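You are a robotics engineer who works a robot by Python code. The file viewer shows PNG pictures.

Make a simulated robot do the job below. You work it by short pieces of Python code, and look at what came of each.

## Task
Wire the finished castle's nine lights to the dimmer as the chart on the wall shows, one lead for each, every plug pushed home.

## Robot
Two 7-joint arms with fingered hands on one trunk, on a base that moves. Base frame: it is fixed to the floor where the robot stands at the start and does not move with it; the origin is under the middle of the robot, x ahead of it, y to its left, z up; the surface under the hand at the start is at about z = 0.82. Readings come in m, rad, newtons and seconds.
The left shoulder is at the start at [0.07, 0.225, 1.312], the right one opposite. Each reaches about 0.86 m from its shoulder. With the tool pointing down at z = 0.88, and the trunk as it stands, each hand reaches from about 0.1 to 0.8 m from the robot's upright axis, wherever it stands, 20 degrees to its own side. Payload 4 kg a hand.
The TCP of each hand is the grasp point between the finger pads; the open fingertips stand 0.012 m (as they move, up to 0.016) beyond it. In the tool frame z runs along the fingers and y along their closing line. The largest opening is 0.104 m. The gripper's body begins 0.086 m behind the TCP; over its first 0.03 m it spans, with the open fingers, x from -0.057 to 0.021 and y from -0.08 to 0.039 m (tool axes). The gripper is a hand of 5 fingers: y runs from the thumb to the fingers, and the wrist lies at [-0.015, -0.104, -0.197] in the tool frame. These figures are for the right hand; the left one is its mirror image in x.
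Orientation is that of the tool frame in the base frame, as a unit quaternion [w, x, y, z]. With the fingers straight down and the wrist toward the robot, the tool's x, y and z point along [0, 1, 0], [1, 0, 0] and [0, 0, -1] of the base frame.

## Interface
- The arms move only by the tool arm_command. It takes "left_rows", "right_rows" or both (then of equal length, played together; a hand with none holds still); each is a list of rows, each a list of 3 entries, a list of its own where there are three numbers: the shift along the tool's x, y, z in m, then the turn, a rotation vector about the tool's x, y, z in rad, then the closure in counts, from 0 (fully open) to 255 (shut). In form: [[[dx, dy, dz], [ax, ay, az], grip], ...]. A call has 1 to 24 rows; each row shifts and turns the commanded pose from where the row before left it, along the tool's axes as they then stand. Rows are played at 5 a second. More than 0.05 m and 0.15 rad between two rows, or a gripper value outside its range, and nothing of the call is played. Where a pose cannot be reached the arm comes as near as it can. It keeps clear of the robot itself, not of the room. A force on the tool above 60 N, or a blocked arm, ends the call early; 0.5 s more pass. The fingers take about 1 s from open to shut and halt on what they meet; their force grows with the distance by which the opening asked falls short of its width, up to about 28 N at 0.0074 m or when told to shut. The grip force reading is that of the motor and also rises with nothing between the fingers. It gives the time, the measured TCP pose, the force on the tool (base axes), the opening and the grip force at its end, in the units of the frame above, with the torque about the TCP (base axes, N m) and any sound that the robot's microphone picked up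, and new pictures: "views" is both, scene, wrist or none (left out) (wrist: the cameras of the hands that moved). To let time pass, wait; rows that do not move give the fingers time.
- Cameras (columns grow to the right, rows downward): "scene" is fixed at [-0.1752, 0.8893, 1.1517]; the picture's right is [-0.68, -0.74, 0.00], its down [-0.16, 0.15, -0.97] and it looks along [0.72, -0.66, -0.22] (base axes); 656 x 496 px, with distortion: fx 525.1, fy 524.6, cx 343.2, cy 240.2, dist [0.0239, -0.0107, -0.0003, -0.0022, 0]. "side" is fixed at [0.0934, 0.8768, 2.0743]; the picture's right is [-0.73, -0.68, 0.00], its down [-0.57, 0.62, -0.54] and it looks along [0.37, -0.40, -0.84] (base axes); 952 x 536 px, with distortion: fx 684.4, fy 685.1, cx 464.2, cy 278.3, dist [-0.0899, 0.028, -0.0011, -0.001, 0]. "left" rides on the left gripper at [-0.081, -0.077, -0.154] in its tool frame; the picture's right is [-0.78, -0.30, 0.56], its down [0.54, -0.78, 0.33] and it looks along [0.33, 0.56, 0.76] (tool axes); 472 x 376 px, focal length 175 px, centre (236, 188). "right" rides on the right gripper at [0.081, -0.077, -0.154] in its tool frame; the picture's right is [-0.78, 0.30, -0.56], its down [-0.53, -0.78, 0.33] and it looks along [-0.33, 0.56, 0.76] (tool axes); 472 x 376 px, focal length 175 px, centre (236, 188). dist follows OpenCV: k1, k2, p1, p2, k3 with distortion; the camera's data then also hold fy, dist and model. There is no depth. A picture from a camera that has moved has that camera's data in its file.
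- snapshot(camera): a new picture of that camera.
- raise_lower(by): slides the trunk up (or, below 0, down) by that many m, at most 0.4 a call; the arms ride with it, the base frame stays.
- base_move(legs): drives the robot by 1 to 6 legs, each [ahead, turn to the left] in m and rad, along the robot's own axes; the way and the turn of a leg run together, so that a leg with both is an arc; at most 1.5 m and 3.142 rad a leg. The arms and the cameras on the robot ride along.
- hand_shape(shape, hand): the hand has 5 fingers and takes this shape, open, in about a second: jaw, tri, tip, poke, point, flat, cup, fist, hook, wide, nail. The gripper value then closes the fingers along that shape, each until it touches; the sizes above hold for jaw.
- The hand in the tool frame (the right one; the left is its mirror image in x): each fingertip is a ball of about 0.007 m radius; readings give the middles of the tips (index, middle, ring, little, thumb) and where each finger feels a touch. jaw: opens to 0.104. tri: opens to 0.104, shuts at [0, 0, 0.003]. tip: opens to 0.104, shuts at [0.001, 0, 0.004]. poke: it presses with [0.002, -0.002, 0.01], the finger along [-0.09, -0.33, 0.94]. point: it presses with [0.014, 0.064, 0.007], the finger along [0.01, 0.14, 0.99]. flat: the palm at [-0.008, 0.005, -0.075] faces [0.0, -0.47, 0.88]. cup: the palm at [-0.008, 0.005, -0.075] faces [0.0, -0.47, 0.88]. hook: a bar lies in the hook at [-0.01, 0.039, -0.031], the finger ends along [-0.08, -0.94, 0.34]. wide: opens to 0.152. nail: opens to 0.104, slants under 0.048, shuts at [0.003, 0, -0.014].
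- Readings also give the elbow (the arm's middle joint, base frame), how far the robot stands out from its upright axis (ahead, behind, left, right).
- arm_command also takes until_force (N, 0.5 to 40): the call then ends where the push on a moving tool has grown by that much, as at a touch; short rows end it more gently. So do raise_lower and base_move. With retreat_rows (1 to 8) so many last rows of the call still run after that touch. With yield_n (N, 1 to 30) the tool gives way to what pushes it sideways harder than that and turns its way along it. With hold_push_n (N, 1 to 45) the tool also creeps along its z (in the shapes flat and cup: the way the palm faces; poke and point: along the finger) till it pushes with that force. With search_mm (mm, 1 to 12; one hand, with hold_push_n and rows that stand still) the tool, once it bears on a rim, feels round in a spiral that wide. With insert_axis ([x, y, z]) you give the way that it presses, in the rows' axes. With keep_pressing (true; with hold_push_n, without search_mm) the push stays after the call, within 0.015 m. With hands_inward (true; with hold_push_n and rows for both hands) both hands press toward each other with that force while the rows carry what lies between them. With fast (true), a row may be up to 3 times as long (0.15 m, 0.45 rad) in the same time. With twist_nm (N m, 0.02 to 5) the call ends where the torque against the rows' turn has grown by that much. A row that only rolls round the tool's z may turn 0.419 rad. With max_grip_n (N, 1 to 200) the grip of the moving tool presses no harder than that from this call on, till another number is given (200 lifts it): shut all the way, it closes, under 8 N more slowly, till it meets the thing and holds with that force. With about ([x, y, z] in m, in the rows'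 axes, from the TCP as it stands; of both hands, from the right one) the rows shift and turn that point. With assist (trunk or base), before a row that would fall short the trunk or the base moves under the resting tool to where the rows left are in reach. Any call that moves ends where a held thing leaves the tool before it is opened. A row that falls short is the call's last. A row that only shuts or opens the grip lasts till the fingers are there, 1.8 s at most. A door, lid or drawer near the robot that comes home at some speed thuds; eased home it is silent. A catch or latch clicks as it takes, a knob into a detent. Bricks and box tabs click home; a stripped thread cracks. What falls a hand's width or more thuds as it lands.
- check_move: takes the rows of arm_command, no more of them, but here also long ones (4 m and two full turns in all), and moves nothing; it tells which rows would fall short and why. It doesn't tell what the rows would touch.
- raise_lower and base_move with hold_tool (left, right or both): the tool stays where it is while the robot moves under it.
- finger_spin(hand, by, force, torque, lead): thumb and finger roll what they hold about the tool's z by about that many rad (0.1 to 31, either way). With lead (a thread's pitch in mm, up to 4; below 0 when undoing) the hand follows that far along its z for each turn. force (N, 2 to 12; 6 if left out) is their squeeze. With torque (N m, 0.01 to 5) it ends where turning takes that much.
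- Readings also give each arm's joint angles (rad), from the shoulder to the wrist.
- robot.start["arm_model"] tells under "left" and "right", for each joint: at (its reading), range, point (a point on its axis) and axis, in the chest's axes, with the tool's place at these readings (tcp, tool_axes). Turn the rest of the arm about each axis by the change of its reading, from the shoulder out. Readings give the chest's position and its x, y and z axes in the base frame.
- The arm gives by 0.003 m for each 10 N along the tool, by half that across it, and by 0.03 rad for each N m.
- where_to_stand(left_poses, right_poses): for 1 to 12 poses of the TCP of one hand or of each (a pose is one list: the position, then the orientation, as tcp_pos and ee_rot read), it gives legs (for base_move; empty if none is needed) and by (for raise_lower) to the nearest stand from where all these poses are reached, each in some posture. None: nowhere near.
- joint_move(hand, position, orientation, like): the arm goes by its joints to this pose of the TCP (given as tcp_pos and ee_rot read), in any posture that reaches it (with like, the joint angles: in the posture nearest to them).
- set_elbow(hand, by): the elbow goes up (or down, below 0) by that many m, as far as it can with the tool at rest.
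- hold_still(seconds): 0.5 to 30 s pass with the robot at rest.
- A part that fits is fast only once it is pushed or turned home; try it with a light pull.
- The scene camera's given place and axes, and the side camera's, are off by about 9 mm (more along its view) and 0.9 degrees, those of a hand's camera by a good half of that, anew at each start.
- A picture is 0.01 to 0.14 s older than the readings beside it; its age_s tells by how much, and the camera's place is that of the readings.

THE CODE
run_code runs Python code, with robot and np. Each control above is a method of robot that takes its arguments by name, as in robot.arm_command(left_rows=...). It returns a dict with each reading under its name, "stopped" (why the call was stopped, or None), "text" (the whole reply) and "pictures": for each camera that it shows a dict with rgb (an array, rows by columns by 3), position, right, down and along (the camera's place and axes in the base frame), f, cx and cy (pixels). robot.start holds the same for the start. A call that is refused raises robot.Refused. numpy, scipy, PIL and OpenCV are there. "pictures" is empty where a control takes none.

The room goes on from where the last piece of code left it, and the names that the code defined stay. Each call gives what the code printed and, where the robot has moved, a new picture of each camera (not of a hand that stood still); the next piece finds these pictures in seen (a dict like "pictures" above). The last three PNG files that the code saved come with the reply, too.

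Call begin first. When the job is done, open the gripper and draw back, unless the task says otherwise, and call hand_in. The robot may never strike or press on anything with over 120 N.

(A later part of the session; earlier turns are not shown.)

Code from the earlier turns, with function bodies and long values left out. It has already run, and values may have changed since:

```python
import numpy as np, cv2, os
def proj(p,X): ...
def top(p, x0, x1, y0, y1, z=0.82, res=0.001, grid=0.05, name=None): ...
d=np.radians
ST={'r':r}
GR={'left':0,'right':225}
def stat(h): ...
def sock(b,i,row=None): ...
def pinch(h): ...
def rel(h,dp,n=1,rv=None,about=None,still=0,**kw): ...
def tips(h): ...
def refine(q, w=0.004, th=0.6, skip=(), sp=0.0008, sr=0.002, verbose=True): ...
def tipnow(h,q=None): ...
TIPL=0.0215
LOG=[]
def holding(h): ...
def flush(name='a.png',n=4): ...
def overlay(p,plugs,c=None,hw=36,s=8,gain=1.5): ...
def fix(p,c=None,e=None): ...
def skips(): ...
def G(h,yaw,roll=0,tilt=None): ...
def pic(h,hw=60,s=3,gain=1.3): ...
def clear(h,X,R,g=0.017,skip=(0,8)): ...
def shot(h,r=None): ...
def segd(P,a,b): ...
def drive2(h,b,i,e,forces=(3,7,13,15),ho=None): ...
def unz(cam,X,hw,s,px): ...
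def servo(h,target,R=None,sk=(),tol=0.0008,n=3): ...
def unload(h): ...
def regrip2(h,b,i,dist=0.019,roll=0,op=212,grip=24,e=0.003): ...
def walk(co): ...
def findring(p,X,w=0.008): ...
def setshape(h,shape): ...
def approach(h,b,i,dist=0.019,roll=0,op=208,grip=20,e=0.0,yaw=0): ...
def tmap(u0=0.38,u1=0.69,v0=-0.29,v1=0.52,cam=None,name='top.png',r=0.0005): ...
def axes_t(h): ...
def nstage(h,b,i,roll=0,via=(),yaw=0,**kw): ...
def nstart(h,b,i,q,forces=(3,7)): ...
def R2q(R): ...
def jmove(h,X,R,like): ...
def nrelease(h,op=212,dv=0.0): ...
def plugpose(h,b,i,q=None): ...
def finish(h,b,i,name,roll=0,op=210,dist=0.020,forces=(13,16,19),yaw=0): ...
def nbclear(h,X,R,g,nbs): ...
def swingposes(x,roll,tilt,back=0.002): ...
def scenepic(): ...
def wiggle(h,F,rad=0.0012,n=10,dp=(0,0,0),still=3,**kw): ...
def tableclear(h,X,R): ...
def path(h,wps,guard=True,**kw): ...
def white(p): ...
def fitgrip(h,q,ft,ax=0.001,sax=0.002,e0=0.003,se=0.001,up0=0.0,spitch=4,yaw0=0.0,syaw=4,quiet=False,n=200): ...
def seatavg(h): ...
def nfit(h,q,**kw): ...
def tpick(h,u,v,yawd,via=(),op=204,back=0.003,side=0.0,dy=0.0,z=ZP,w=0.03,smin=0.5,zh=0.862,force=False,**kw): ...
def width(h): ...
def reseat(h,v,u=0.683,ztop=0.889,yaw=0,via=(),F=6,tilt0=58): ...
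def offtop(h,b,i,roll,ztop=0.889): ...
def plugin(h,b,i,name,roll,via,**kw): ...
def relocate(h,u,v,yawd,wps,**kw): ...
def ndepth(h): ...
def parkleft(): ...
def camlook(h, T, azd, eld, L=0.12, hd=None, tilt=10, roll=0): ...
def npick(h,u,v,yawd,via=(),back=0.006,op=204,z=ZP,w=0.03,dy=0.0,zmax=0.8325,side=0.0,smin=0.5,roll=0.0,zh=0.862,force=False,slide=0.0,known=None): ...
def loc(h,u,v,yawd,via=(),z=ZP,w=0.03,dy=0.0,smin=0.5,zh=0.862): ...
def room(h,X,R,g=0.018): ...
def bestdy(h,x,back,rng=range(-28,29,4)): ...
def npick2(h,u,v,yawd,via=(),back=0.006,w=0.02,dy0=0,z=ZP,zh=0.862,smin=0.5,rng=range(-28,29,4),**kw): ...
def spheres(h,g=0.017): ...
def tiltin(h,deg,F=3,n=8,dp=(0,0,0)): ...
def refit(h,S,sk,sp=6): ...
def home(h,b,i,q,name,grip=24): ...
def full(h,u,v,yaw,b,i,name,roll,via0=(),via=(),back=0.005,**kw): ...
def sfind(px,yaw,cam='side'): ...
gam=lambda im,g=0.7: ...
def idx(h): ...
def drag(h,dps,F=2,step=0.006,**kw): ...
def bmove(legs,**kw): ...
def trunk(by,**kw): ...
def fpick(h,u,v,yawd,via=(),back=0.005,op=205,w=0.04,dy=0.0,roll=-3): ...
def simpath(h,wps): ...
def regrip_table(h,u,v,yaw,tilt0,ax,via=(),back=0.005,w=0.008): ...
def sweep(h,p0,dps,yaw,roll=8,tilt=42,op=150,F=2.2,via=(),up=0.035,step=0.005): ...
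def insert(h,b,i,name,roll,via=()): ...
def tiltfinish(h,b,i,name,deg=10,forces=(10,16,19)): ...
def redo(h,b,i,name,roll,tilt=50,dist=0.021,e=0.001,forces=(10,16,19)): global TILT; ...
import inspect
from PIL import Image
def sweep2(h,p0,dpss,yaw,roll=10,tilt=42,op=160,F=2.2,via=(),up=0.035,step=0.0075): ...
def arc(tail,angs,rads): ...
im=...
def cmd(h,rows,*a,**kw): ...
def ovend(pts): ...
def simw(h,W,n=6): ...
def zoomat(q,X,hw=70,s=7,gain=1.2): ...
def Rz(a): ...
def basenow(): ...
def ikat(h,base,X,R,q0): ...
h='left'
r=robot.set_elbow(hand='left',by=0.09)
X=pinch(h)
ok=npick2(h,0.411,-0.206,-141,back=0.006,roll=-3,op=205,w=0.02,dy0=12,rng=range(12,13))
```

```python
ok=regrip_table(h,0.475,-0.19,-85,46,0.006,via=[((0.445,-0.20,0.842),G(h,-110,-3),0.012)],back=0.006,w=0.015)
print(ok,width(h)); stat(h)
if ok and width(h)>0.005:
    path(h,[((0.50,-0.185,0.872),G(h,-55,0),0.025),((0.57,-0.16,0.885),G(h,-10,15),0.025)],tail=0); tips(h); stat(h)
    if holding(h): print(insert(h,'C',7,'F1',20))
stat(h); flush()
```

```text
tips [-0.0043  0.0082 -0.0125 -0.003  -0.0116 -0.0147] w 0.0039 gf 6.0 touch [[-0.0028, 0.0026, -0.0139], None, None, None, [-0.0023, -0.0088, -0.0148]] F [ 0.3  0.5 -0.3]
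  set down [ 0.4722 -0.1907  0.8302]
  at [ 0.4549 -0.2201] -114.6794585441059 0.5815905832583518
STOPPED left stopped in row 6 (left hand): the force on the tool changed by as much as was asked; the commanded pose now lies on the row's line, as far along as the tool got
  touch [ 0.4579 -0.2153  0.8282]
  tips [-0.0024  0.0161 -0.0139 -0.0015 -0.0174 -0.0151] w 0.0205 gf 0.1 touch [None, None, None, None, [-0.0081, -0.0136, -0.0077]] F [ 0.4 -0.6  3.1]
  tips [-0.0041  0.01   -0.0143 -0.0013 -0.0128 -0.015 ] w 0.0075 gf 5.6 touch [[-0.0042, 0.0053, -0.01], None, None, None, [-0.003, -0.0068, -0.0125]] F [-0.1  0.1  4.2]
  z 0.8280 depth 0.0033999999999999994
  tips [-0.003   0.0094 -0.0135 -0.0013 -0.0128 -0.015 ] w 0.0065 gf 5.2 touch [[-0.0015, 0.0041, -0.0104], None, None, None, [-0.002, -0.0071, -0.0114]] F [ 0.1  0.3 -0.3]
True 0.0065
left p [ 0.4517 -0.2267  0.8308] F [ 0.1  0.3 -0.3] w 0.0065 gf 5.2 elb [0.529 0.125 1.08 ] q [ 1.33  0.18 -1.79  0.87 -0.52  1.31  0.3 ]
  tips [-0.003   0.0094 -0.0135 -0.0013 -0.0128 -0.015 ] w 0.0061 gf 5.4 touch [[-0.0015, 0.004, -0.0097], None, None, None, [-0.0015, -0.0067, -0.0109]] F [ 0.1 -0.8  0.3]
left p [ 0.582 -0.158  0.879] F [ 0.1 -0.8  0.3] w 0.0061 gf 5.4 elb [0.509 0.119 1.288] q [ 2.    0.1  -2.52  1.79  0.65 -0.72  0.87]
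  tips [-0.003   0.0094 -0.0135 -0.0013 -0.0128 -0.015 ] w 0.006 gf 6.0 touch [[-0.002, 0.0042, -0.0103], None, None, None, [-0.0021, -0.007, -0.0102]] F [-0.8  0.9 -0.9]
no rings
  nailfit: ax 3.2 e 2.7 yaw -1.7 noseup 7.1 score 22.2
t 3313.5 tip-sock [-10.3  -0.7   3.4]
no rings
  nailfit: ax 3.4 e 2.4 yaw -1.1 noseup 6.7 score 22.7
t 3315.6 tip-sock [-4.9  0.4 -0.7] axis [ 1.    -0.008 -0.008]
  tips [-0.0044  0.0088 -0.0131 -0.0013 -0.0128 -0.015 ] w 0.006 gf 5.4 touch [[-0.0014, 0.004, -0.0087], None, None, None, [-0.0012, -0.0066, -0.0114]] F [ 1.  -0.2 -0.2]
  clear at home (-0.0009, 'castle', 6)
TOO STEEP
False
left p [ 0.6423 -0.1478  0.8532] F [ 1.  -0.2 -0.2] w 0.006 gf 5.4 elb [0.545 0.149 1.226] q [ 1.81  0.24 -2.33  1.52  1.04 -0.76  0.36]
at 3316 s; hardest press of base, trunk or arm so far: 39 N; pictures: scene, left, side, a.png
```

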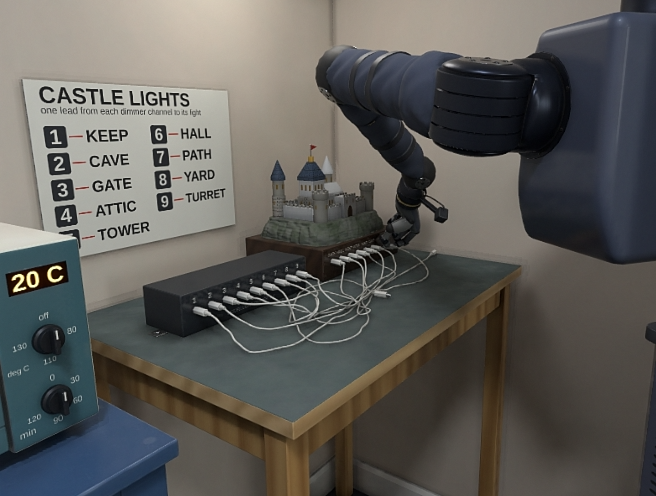

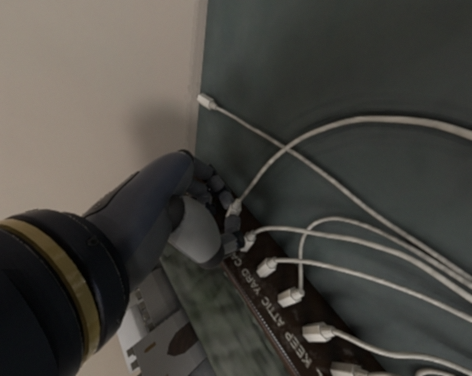

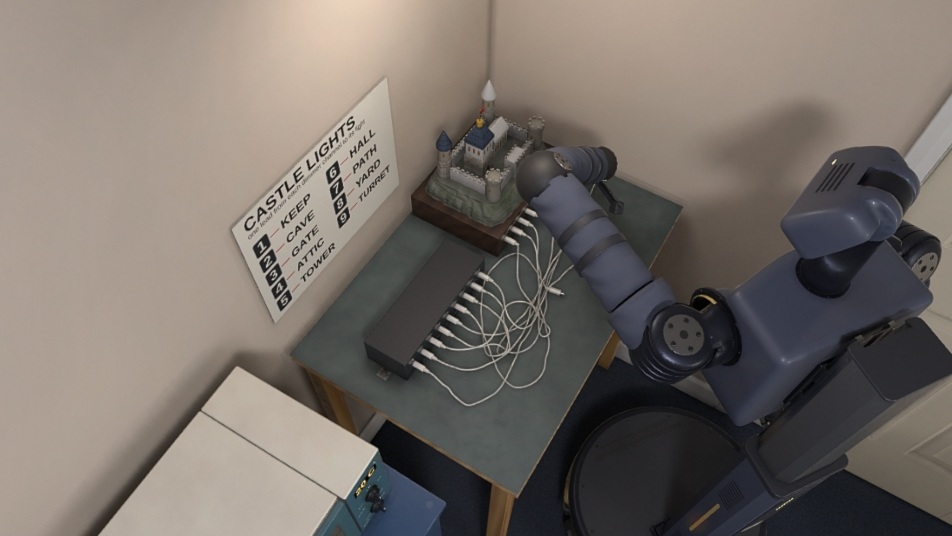

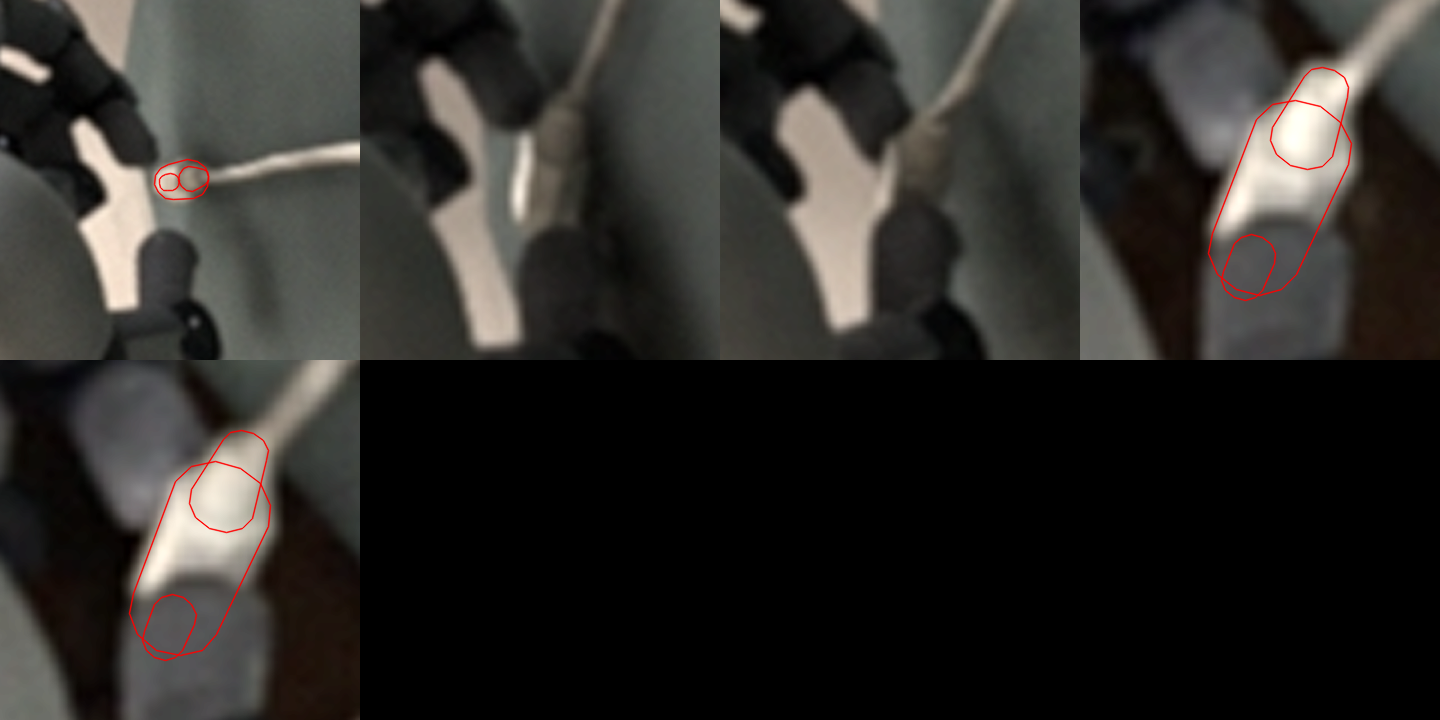

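```python
q=ST['q']
for i in (6,5,4,3): plugpose(h,'C',i,q)
pl=[(sock('C',i)-np.array([0.0125,0,0]),np.array([1.,0,0])) for i in (3,4,5,6)]
print(TIPL)
LOG.clear()
im=overlay(q,pl,c=sock('C',5),hw=75,s=8); 
(im if isinstance(im,Image.Image) else Image.fromarray(im)).save('a.png')
```

```text
C 6 front face -0.8 mm yaw -1.6 pitch 1.0 score 0.63
C 5 front face 0.1 mm yaw -1.0 pitch 0.1 score 0.89
C 4 front face -0.1 mm yaw -0.6 pitch -0.4 score 0.91
C 3 front face -1.6 mm yaw -0.7 pitch 0.1 score 0.90
0.0215
Traceback (most recent call last):
  File "code278", line 6, in <module>
    im=overlay(q,pl,c=sock('C',5),hw=75,s=8);
  File "code52", line 8, in overlay
    h=cv2.convexHull(m(proj(p,X)).astype(np.float32)); cv2.polylines(im,[np.round(h).astype(np.int32)],True,col,1,cv2.LINE_AA)
                     ~^^^^^^^^^^^
  File "code17", line 9, in <lambda>
    return cv2.warpAffine(p['rgb'],M,(int(2*hw*s),int(2*hw*s)),flags=cv2.INTER_CUBIC), (lambda uv:(np.asarray(uv)-(np.array(c)-hw))*s)
                                                                                                   ~~~~~~~~~~~~~~^^~~~~~~~~~~~~~~~
ValueError: operands could not be broadcast together with shapes (24,2) (3,)
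at 3316 s; hardest press of base, trunk or arm so far: 39 N; pictures: none, as the robot has not moved
```

```python
im=overlay(q,pl,c=proj(q,sock('C',5)-[0.012,0,0]),hw=75,s=8); 
(im if isinstance(im,Image.Image) else Image.fromarray(im)).save('a.png')
```

```text
at 3316 s; hardest press of base, trunk or arm so far: 39 N; pictures: a.png
```

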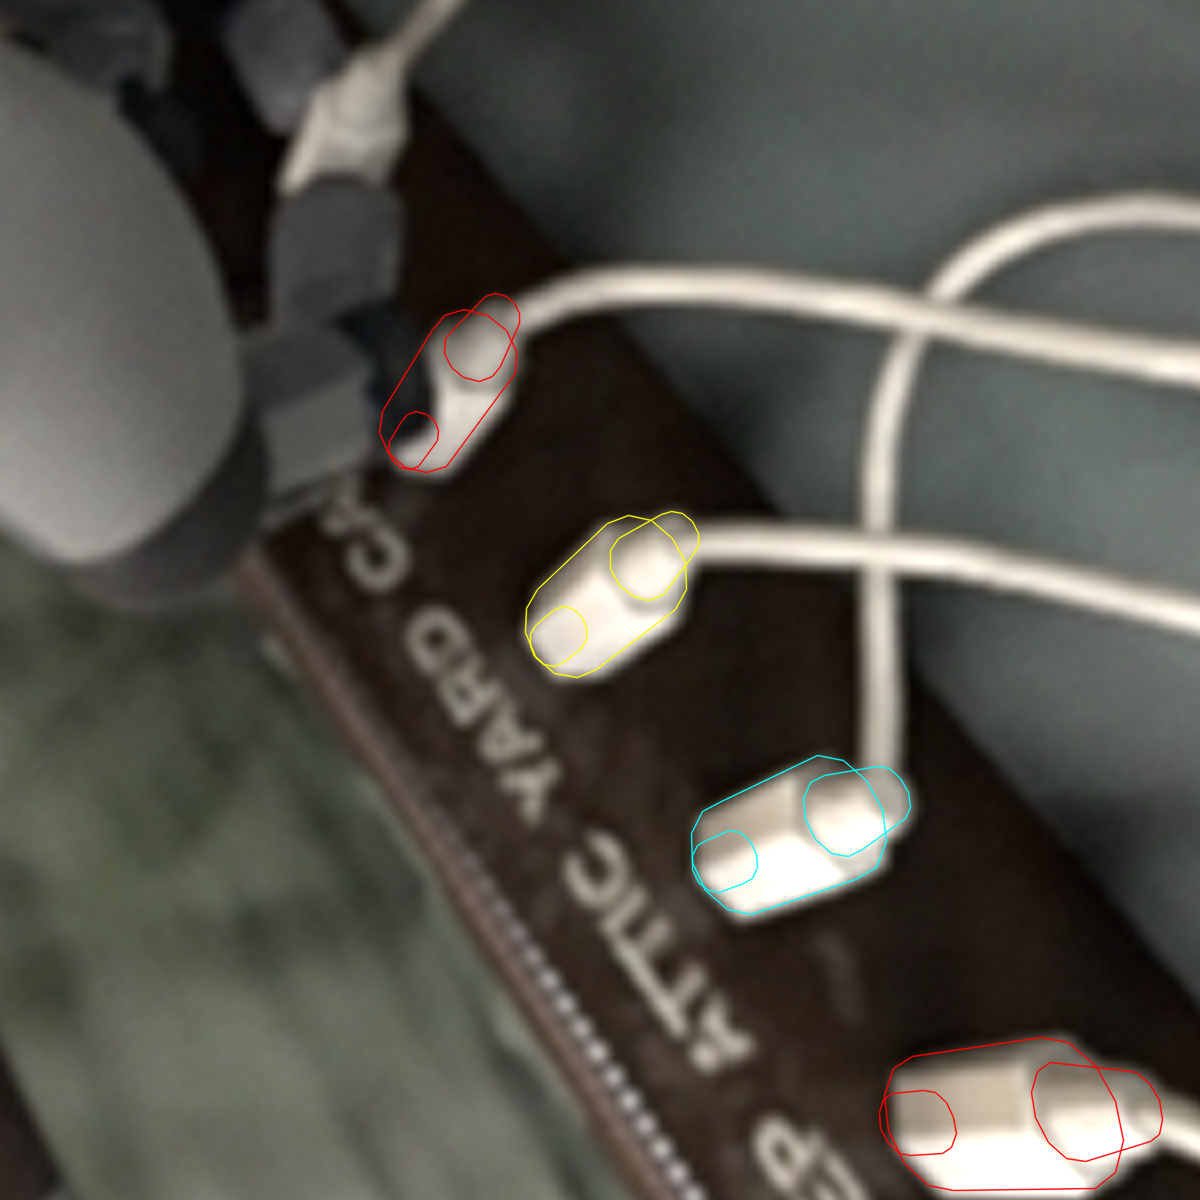

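```python
sn,q=home(h,'C',7,ST['q'],'F1'); ST['q']=q; print(sn)
if sn: nrelease(h); plugpose(h,'C',7)
stat(h); flush()
```

```text
pre [-2.4 -1.2 -1.2]
  pre [-2.5 -0.2  1.7]
  tips [-0.0044  0.0088 -0.0131 -0.0026 -0.0138 -0.0153] w 0.0052 gf 5.3 touch [[-0.0026, 0.0036, -0.0063], None, None, None, [-0.0027, -0.0077, -0.008]] F [-1.6 -1.  -0.8]
  mean F [-0.3997 -0.3304 -0.37  ]
t 3325.4 F 3 rigid [4.9 0.4 0.1] pinch [-19.9  -1.5   2.2]
C 7 front face 2.3 mm yaw -3.1 pitch 2.7 score 0.35
  tips [-0.0051  0.0078 -0.0129 -0.0026 -0.0138 -0.0153] w 0.005 gf 12.4 touch [[-0.0057, 0.0031, -0.007], None, [0.0344, 0.0184, -0.0296], None, [-0.0059, -0.008, -0.0068]] F [-4.4  0.3  0.4]
  mean F [-5.0094 -0.2065  0.71  ]
t 3328.9 F 5 rigid [ 7.  -0.4  1.3] pinch [-17.8  -2.2   3.4]
C 7 front face 10.5 mm yaw -2.1 pitch 0.9 score 0.40
OTHER FINGER TOUCHES
False
left p [ 0.6544 -0.1495  0.8553] F [-4.4  0.3  0.4] w 0.005 gf 12.4 elb [0.553 0.158 1.212] q [ 1.77  0.28 -2.26  1.48  1.04 -0.78  0.28]
at 3330 s; hardest press of base, trunk or arm so far: 39 N; pictures: scene, left, side, a.png
```

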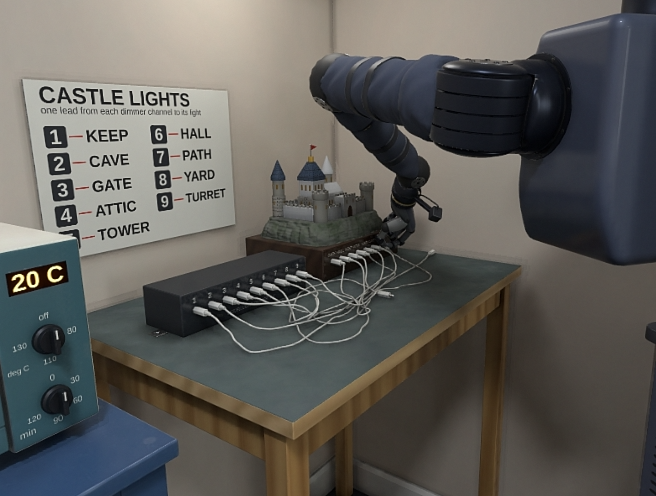

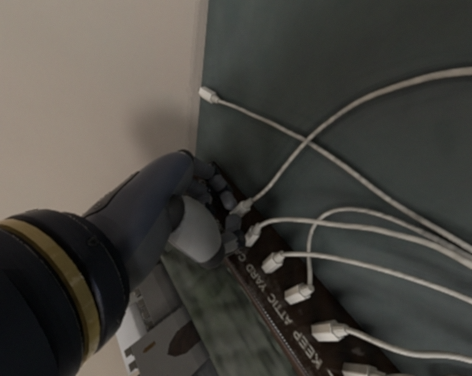

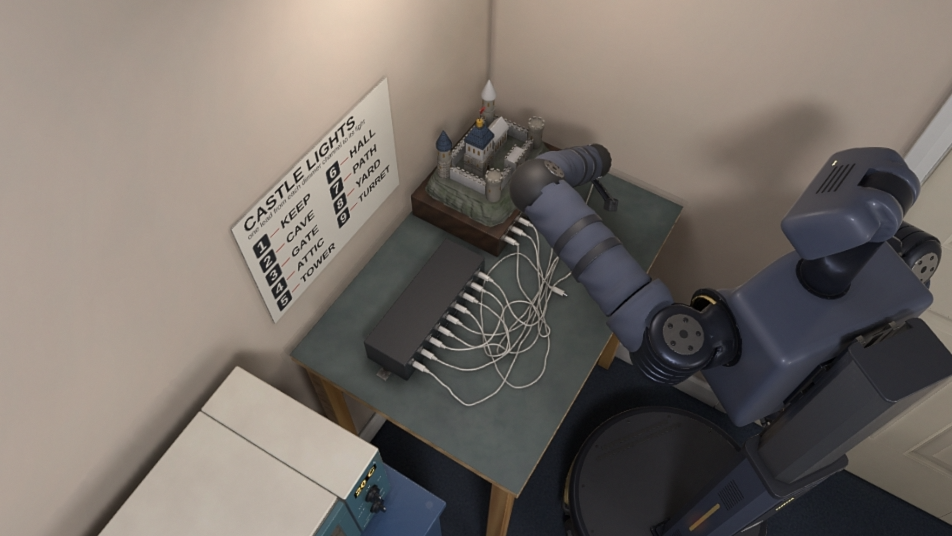

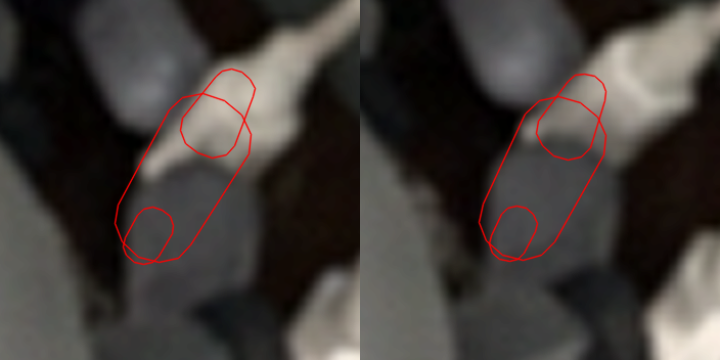

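```python
rel(h,(-0.016,0,0),n=3,still=2,ok=True,views='wrist',max_grip_n=12); tips(h)
q=fix(shot(h)); pic(h,30,8,1.8)
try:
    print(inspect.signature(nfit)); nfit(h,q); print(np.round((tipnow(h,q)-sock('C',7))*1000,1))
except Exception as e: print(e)
flush()
```

```text
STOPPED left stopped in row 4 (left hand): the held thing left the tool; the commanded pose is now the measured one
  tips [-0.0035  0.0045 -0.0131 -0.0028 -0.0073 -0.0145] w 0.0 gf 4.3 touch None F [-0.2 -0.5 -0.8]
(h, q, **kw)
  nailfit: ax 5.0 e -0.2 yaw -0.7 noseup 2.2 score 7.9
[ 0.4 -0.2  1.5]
at 3336 s; hardest press of base, trunk or arm so far: 39 N; pictures: scene, left, side, a.png
```

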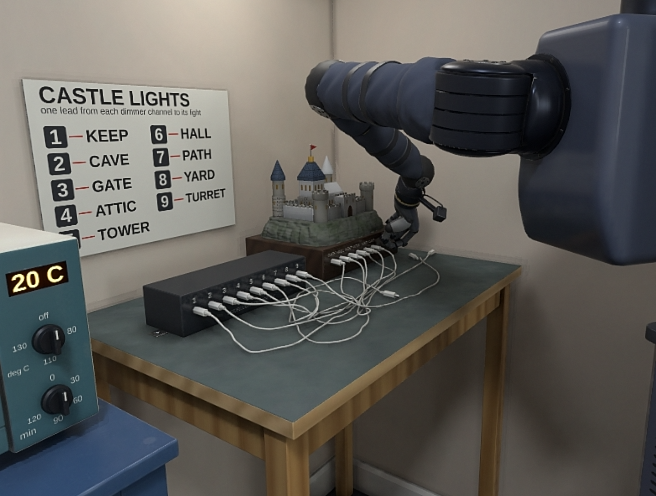

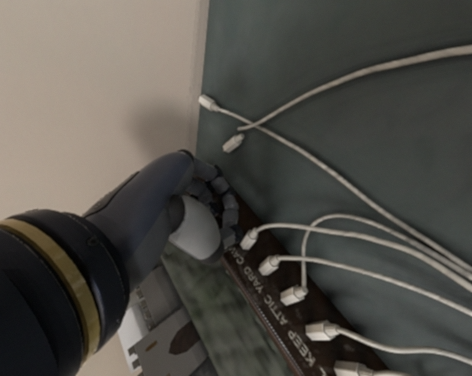

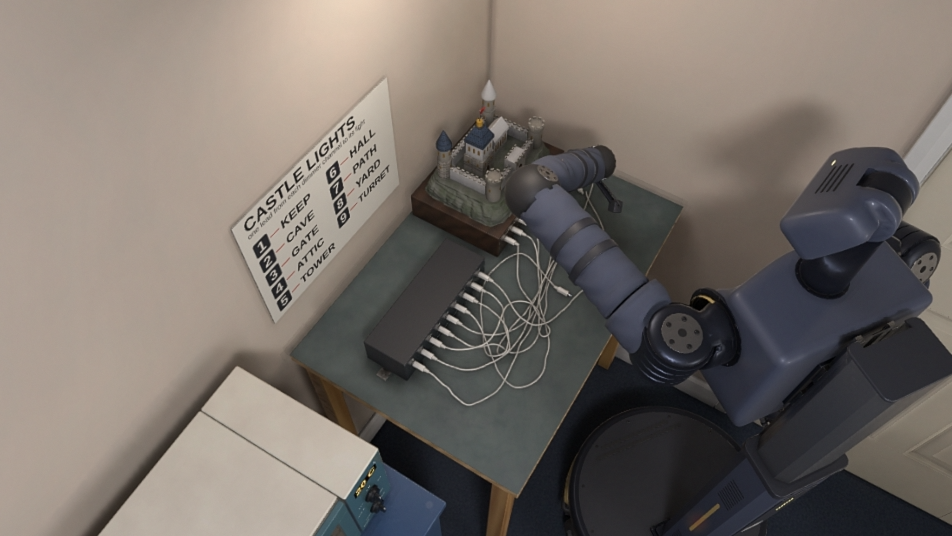

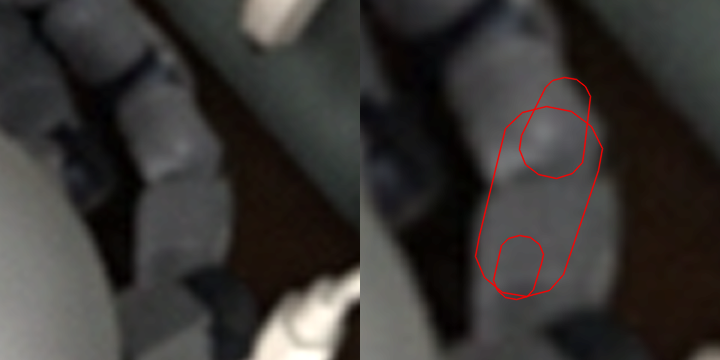

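```python
GR[h]=205; X=pinch(h)
path(h,[(X+[-0.02,0,0.02],None,0.015),((0.585,-0.20,0.885),G(h,-10,10,46))],tail=1,views='wrist'); q=fix(shot(h))
im=Image.fromarray(np.clip(q['rgb']*1.6,0,255).astype(np.uint8)).resize((1416,1128),Image.LANCZOS)
from PIL import ImageDraw
dr=ImageDraw.Draw(im)
for i in (7,8,9):
    c_=proj(q,sock('C',i))*3+1; dr.ellipse([c_[0]-2,c_[1]-2,c_[0]+2,c_[1]+2],fill=(255,0,0))
im.save('b.png')
top(q,0.48,0.68,-0.32,-0.08,z=0.826,res=0.00025,grid=0.02,name='top.png')
q2=refine(dict(q),skip=skips(),sp=0.002,sr=0.002); print(np.array(q2['position'])-np.array(q['position']))
```

```text
no rings
[0. 0. 0.]
at 3343 s; hardest press of base, trunk or arm so far: 39 N; pictures: scene, left, side, b.png, top.png
```

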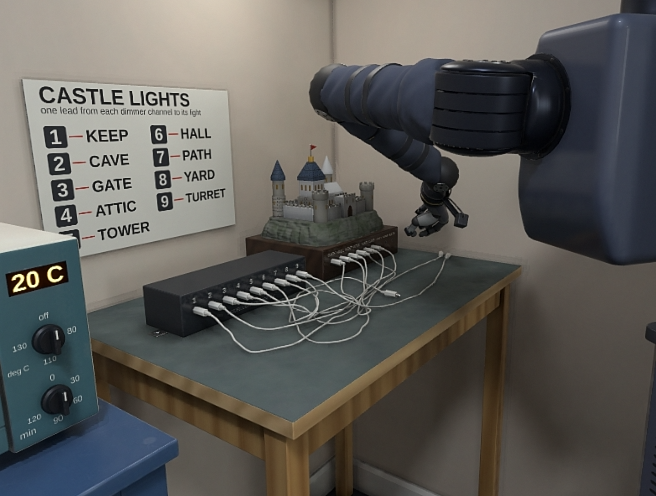

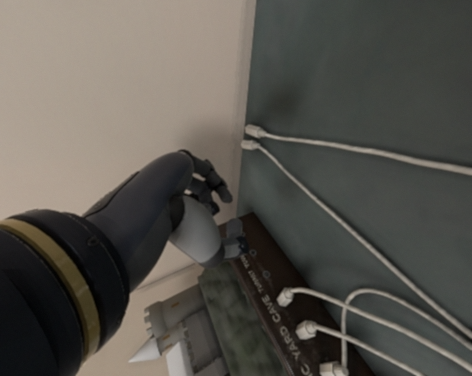

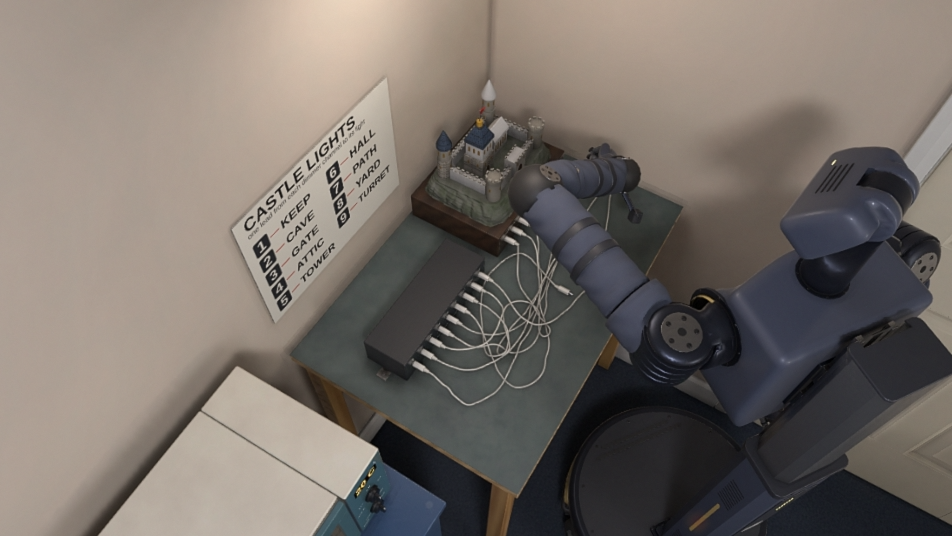

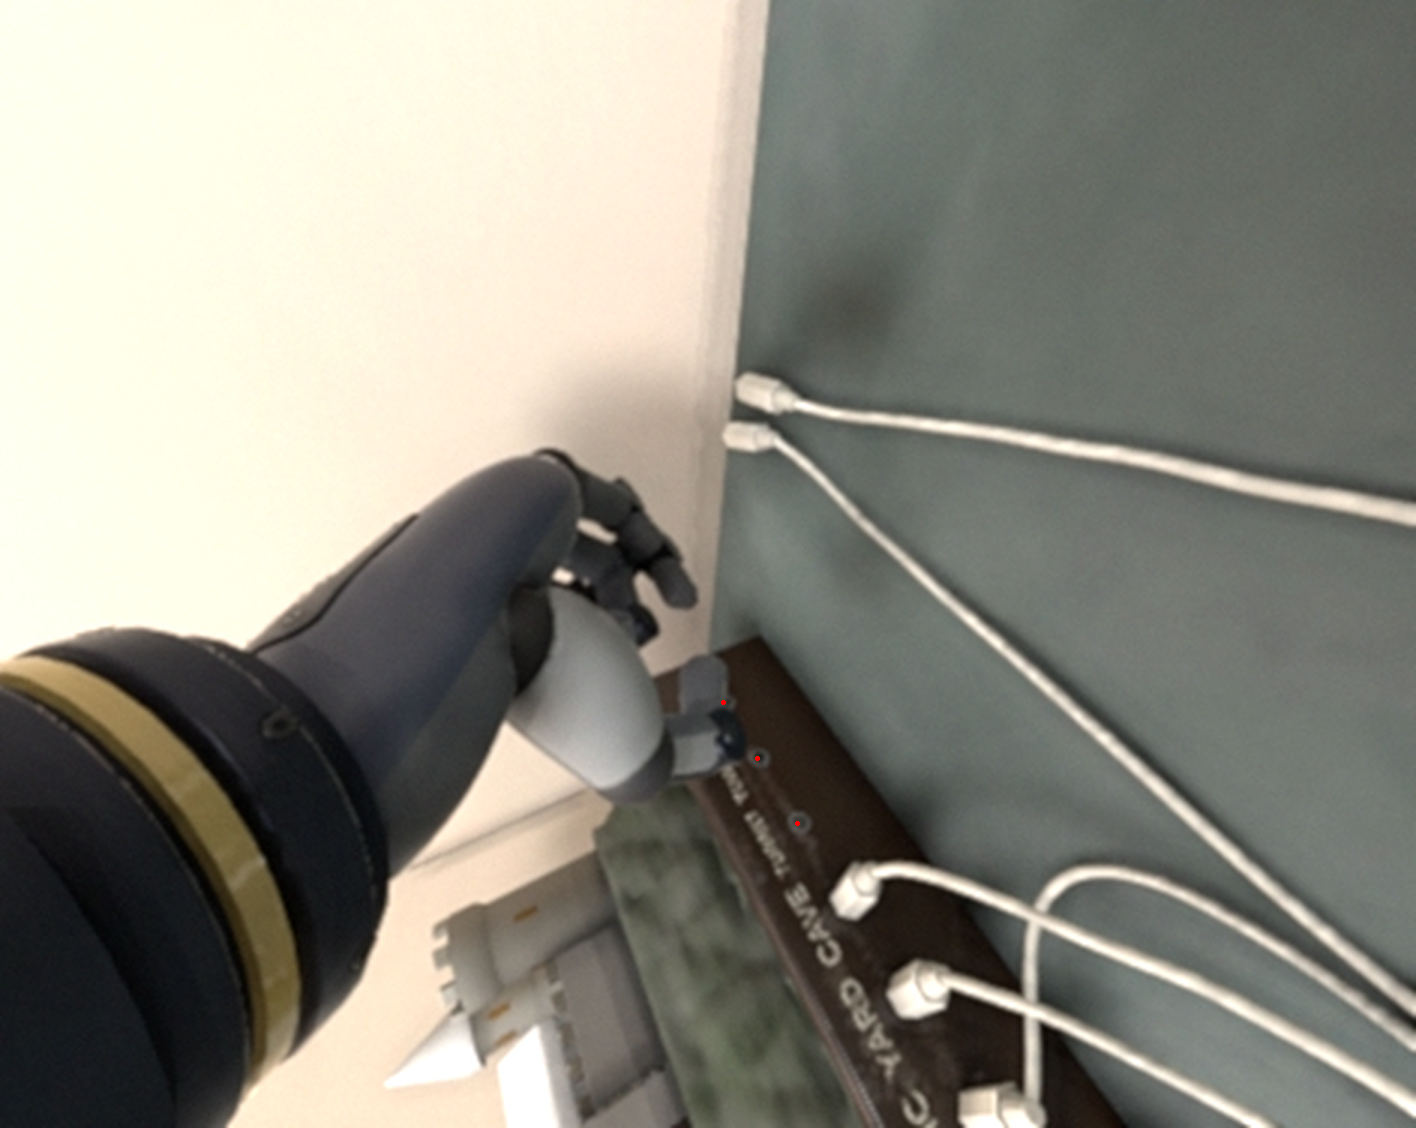

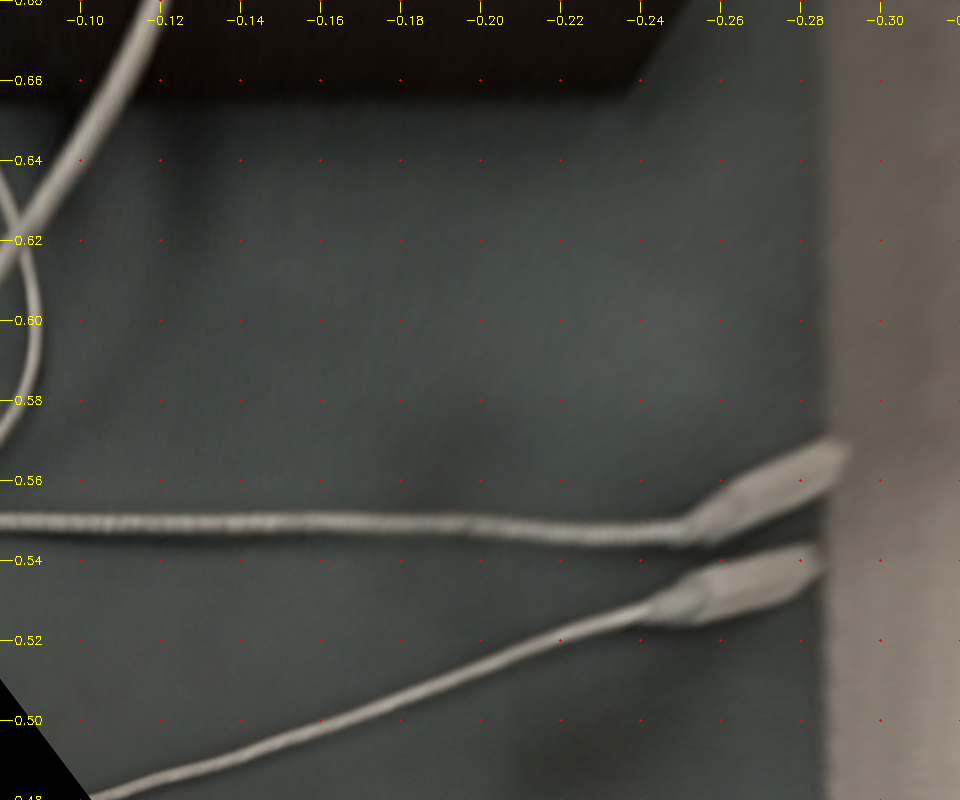

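```python
path(h,[((0.58,-0.10,0.96),G(h,-10,15,40))],tail=1,views='wrist'); q=fix(shot(h)); stat(h)
top(q,0.36,0.68,-0.32,0.25,z=0.825,res=0.0005,grid=0.05,name='top.png')
```

```text
left p [ 0.5909 -0.0989  0.9506] F [ 0.8 -0.7  0.3] w 0.0206 gf 0.2 elb [0.56  0.249 1.268] q [ 1.98  0.55 -2.17  1.98  0.92 -0.88  0.33]
at 3350 s; hardest press of base, trunk or arm so far: 39 N; pictures: scene, left, side, top.png
```

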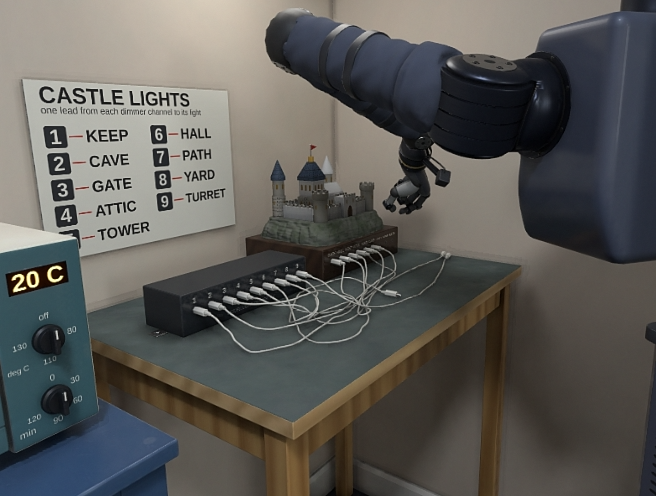

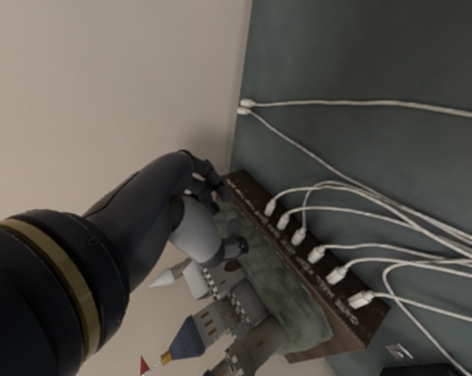

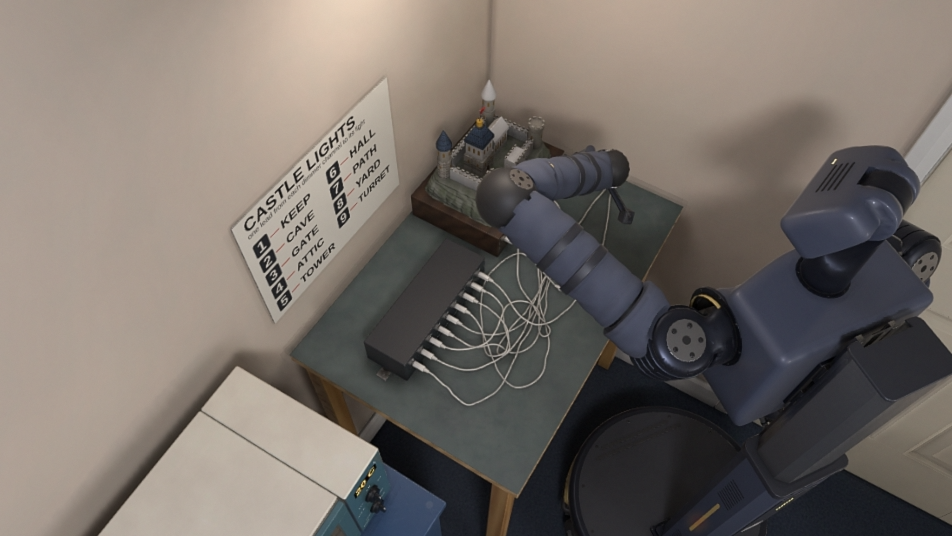

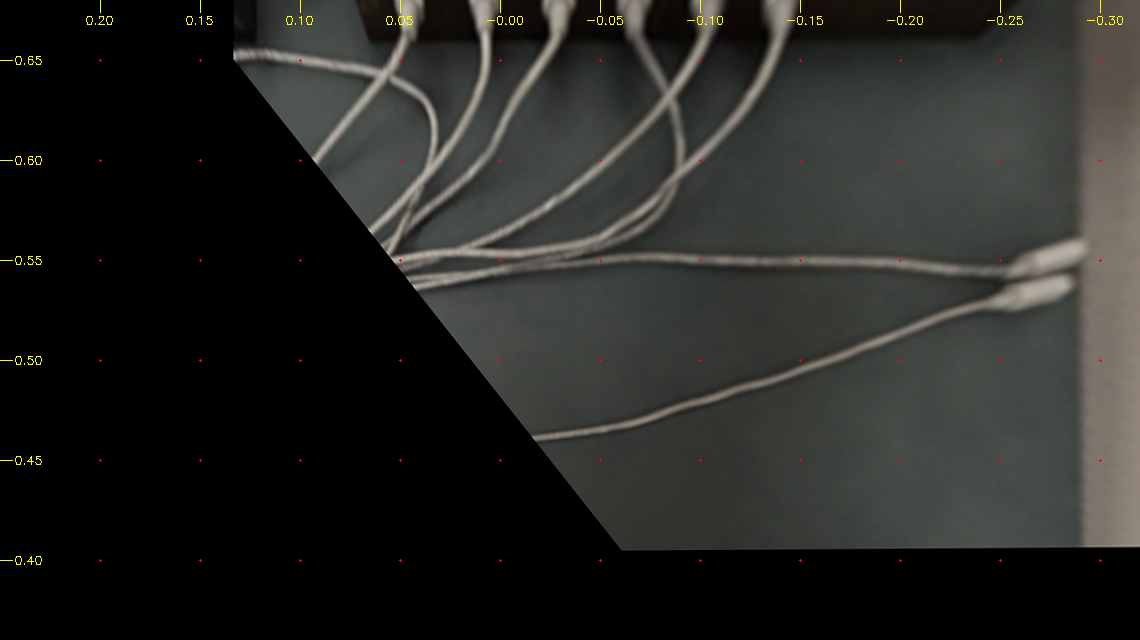

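```python
trunk(0.07)
sweep2(h,(0.517,-0.13),[[(-0.06,0.03,0),(-0.04,0.05,0)]],-20,via=[((0.53,-0.11,0.92),G(h,-20,10,42))],up=0.03)
path(h,[((0.50,-0.18,0.89),G(h,-40,0,42))],tail=1,views='wrist'); q=fix(shot(h)); stat(h)
top(q,0.36,0.68,-0.32,0.05,z=0.826,res=0.0004,grid=0.02,name='top.png'); flush()
```

```text
chest z 1.2337 None None
STOPPED left stopped in row 7 (left hand): the force on the tool changed by as much as was asked; the commanded pose now lies on the row's line, as far along as the tool got
  index [ 0.516  -0.1294  0.8279]
  index [ 0.4171 -0.0497  0.8287]
  tips [-0.0009  0.027  -0.0138 -0.0011 -0.0269 -0.0146] w 0.0399 gf 0.0 touch [[-0.0043, 0.0315, -0.0067], None, None, None, None] F [ 0.5 -0.8  3. ]
left p [ 0.5081 -0.1889  0.879 ] F [ 0.3 -0.3 -0.3] w 0.0396 gf 0.1 elb [0.573 0.214 1.2  ] q [ 1.49  0.48 -2.12  1.76  0.15 -0.38  0.5 ]
at 3372 s; hardest press of base, trunk or arm so far: 39 N; pictures: scene, right, left, side, top.png, a.png
```

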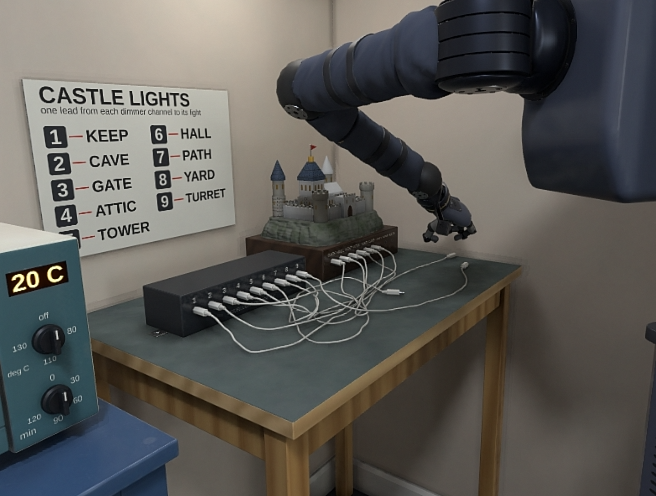

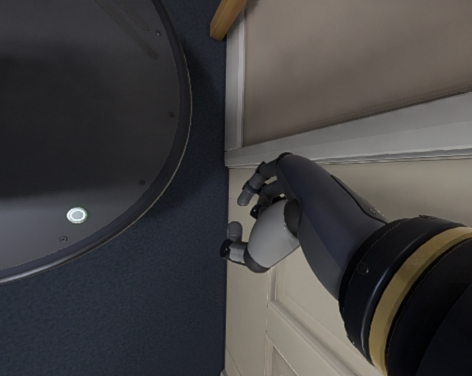

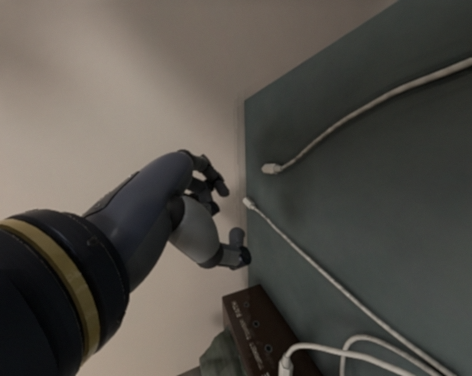

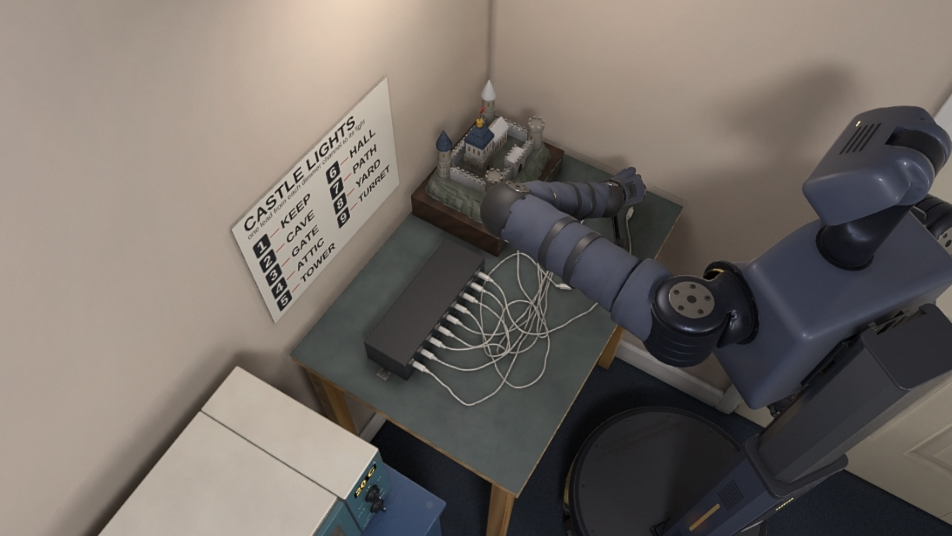

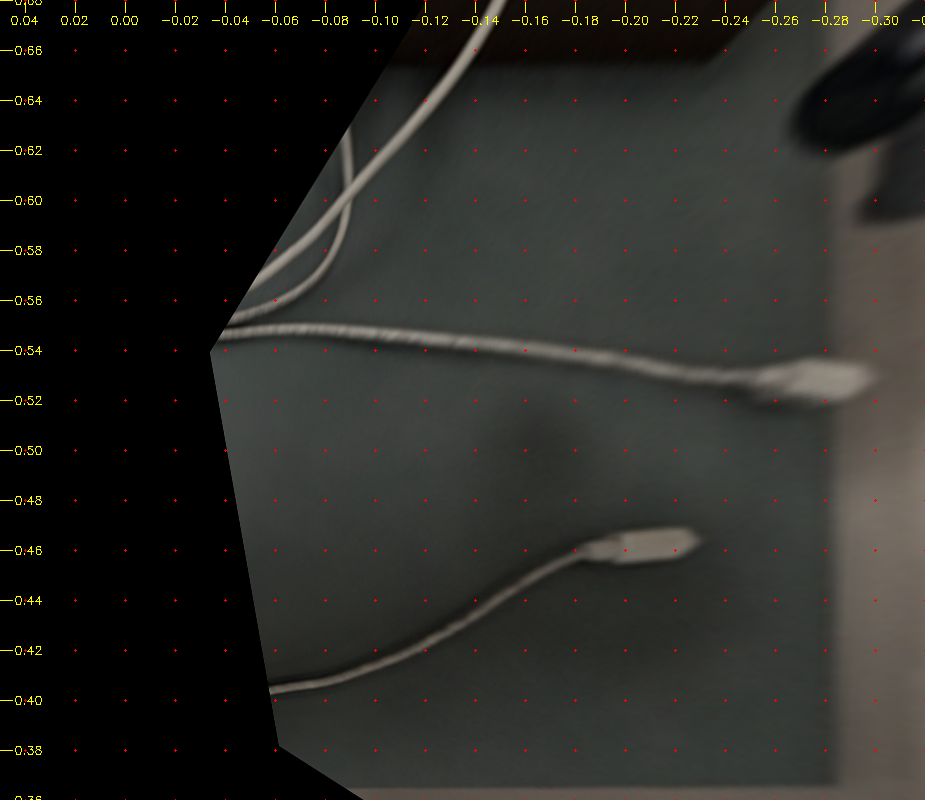

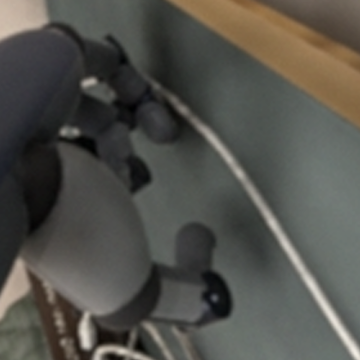

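```python
GR[h]=205; TILT=d(50)
ok=npick2(h,0.462,-0.208,-85,back=0.006,roll=-3,op=205,w=0.02,dy0=0,rng=range(0,1))
print(ok,width(h)); stat(h)
if ok and width(h)>0.005:
    path(h,[((0.50,-0.185,0.872),G(h,-50,0),0.025),((0.57,-0.16,0.885),G(h,-10,15),0.025)],tail=0); tips(h); stat(h)
    if holding(h):
        q=nstage(h,'C',7,roll=20); ST['q']=q; print(ST['fit'],clear(h,sock('C',7)-[0.016,0,-0.001],q['tR'],0.0115))
stat(h); flush()
```

```text
t 3378.9 at [ 0.4648 -0.2045] -74.8 0.81
t 3380.7 at [ 0.466 -0.203] -73.5 0.83
  dy 0 room 86.4
STOPPED left stopped in row 7 (left hand): the force on the tool changed by as much as was asked; the commanded pose now lies on the row's line, as far along as the tool got
  touch [ 0.4635 -0.1999  0.8302]
  tips [-0.0029  0.018  -0.0143 -0.0021 -0.0175 -0.0156] w 0.0209 gf 0.1 touch [None, None, None, None, [-0.008, -0.0127, -0.0079]] F [ 1.  -0.2  3.2]
  tips [-0.0042  0.0097 -0.0142 -0.0025 -0.013  -0.0147] w 0.007 gf 6.4 touch [[-0.0027, 0.0053, -0.011], None, None, None, [-0.0012, -0.0068, -0.0091]] F [-0.4  1.8  3.4]
  z 0.8296 depth 0.0044
  tips [-0.0039  0.0083 -0.0123 -0.0025 -0.013  -0.0147] w 0.0054 gf 5.6 touch [[-0.0022, 0.0042, -0.0103], None, None, None, [-0.0011, -0.0074, -0.0091]] F [-0.1 -0.3  1.2]
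True 0.0054
left p [ 0.4662 -0.2106  0.8316] F [-0.1 -0.3  1.2] w 0.0054 gf 5.6 elb [0.557 0.213 1.135] q [ 1.27  0.45 -1.99  1.43 -0.1   0.3   0.2 ]
  tips [-0.0039  0.0083 -0.0123 -0.0025 -0.013  -0.0147] w 0.0056 gf 5.8 touch [[-0.0025, 0.0037, -0.0092], None, None, None, [-0.0015, -0.0082, -0.0093]] F [-0.6 -0.3  0.5]
left p [ 0.5815 -0.1586  0.8767] F [-0.6 -0.3  0.5] w 0.0056 gf 5.8 elb [0.56  0.183 1.181] q [ 1.42  0.38 -2.    1.7   0.36 -1.03  0.39]
  tips [-0.0039  0.0083 -0.0123 -0.0025 -0.013  -0.0147] w 0.0056 gf 5.6 touch [[-0.002, 0.0038, -0.009], None, None, None, [-0.0011, -0.0082, -0.0105]] F [-0.1 -0.2  0. ]
no rings
  nailfit: ax 4.8 e 2.5 yaw -0.1 noseup 5.7 score 19.0
t 3395.3 tip-sock [-10.   -1.4   4.4]
no rings
  nailfit: ax 4.9 e 3.0 yaw 1.1 noseup 7.0 score 18.8
t 3397.2 tip-sock [-2.2 -1.1  0.5] axis [ 1.    -0.024  0.019]
  tips [-0.0039  0.0083 -0.0123 -0.0025 -0.013  -0.0147] w 0.0057 gf 5.2 touch [[-0.002, 0.0043, -0.01], None, None, None, [-0.0005, -0.008, -0.0108]] F [-0.2 -0.3  0.9]
(np.float64(0.004859869760067547), np.float64(0.003041877178953403), np.float64(1.0755645771918128), np.float64(7.044602084866672), np.float64(18.76936166493222)) (0.0016, 'castle', 6)
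left p [ 0.6437 -0.1505  0.8556] F [-0.2 -0.3  0.9] w 0.0057 gf 5.2 elb [0.551 0.169 1.177] q [ 1.41  0.33 -1.98  1.43  0.62 -0.98  0.28]
at 3398 s; hardest press of base, trunk or arm so far: 39 N; pictures: scene, left, side, a.png
```

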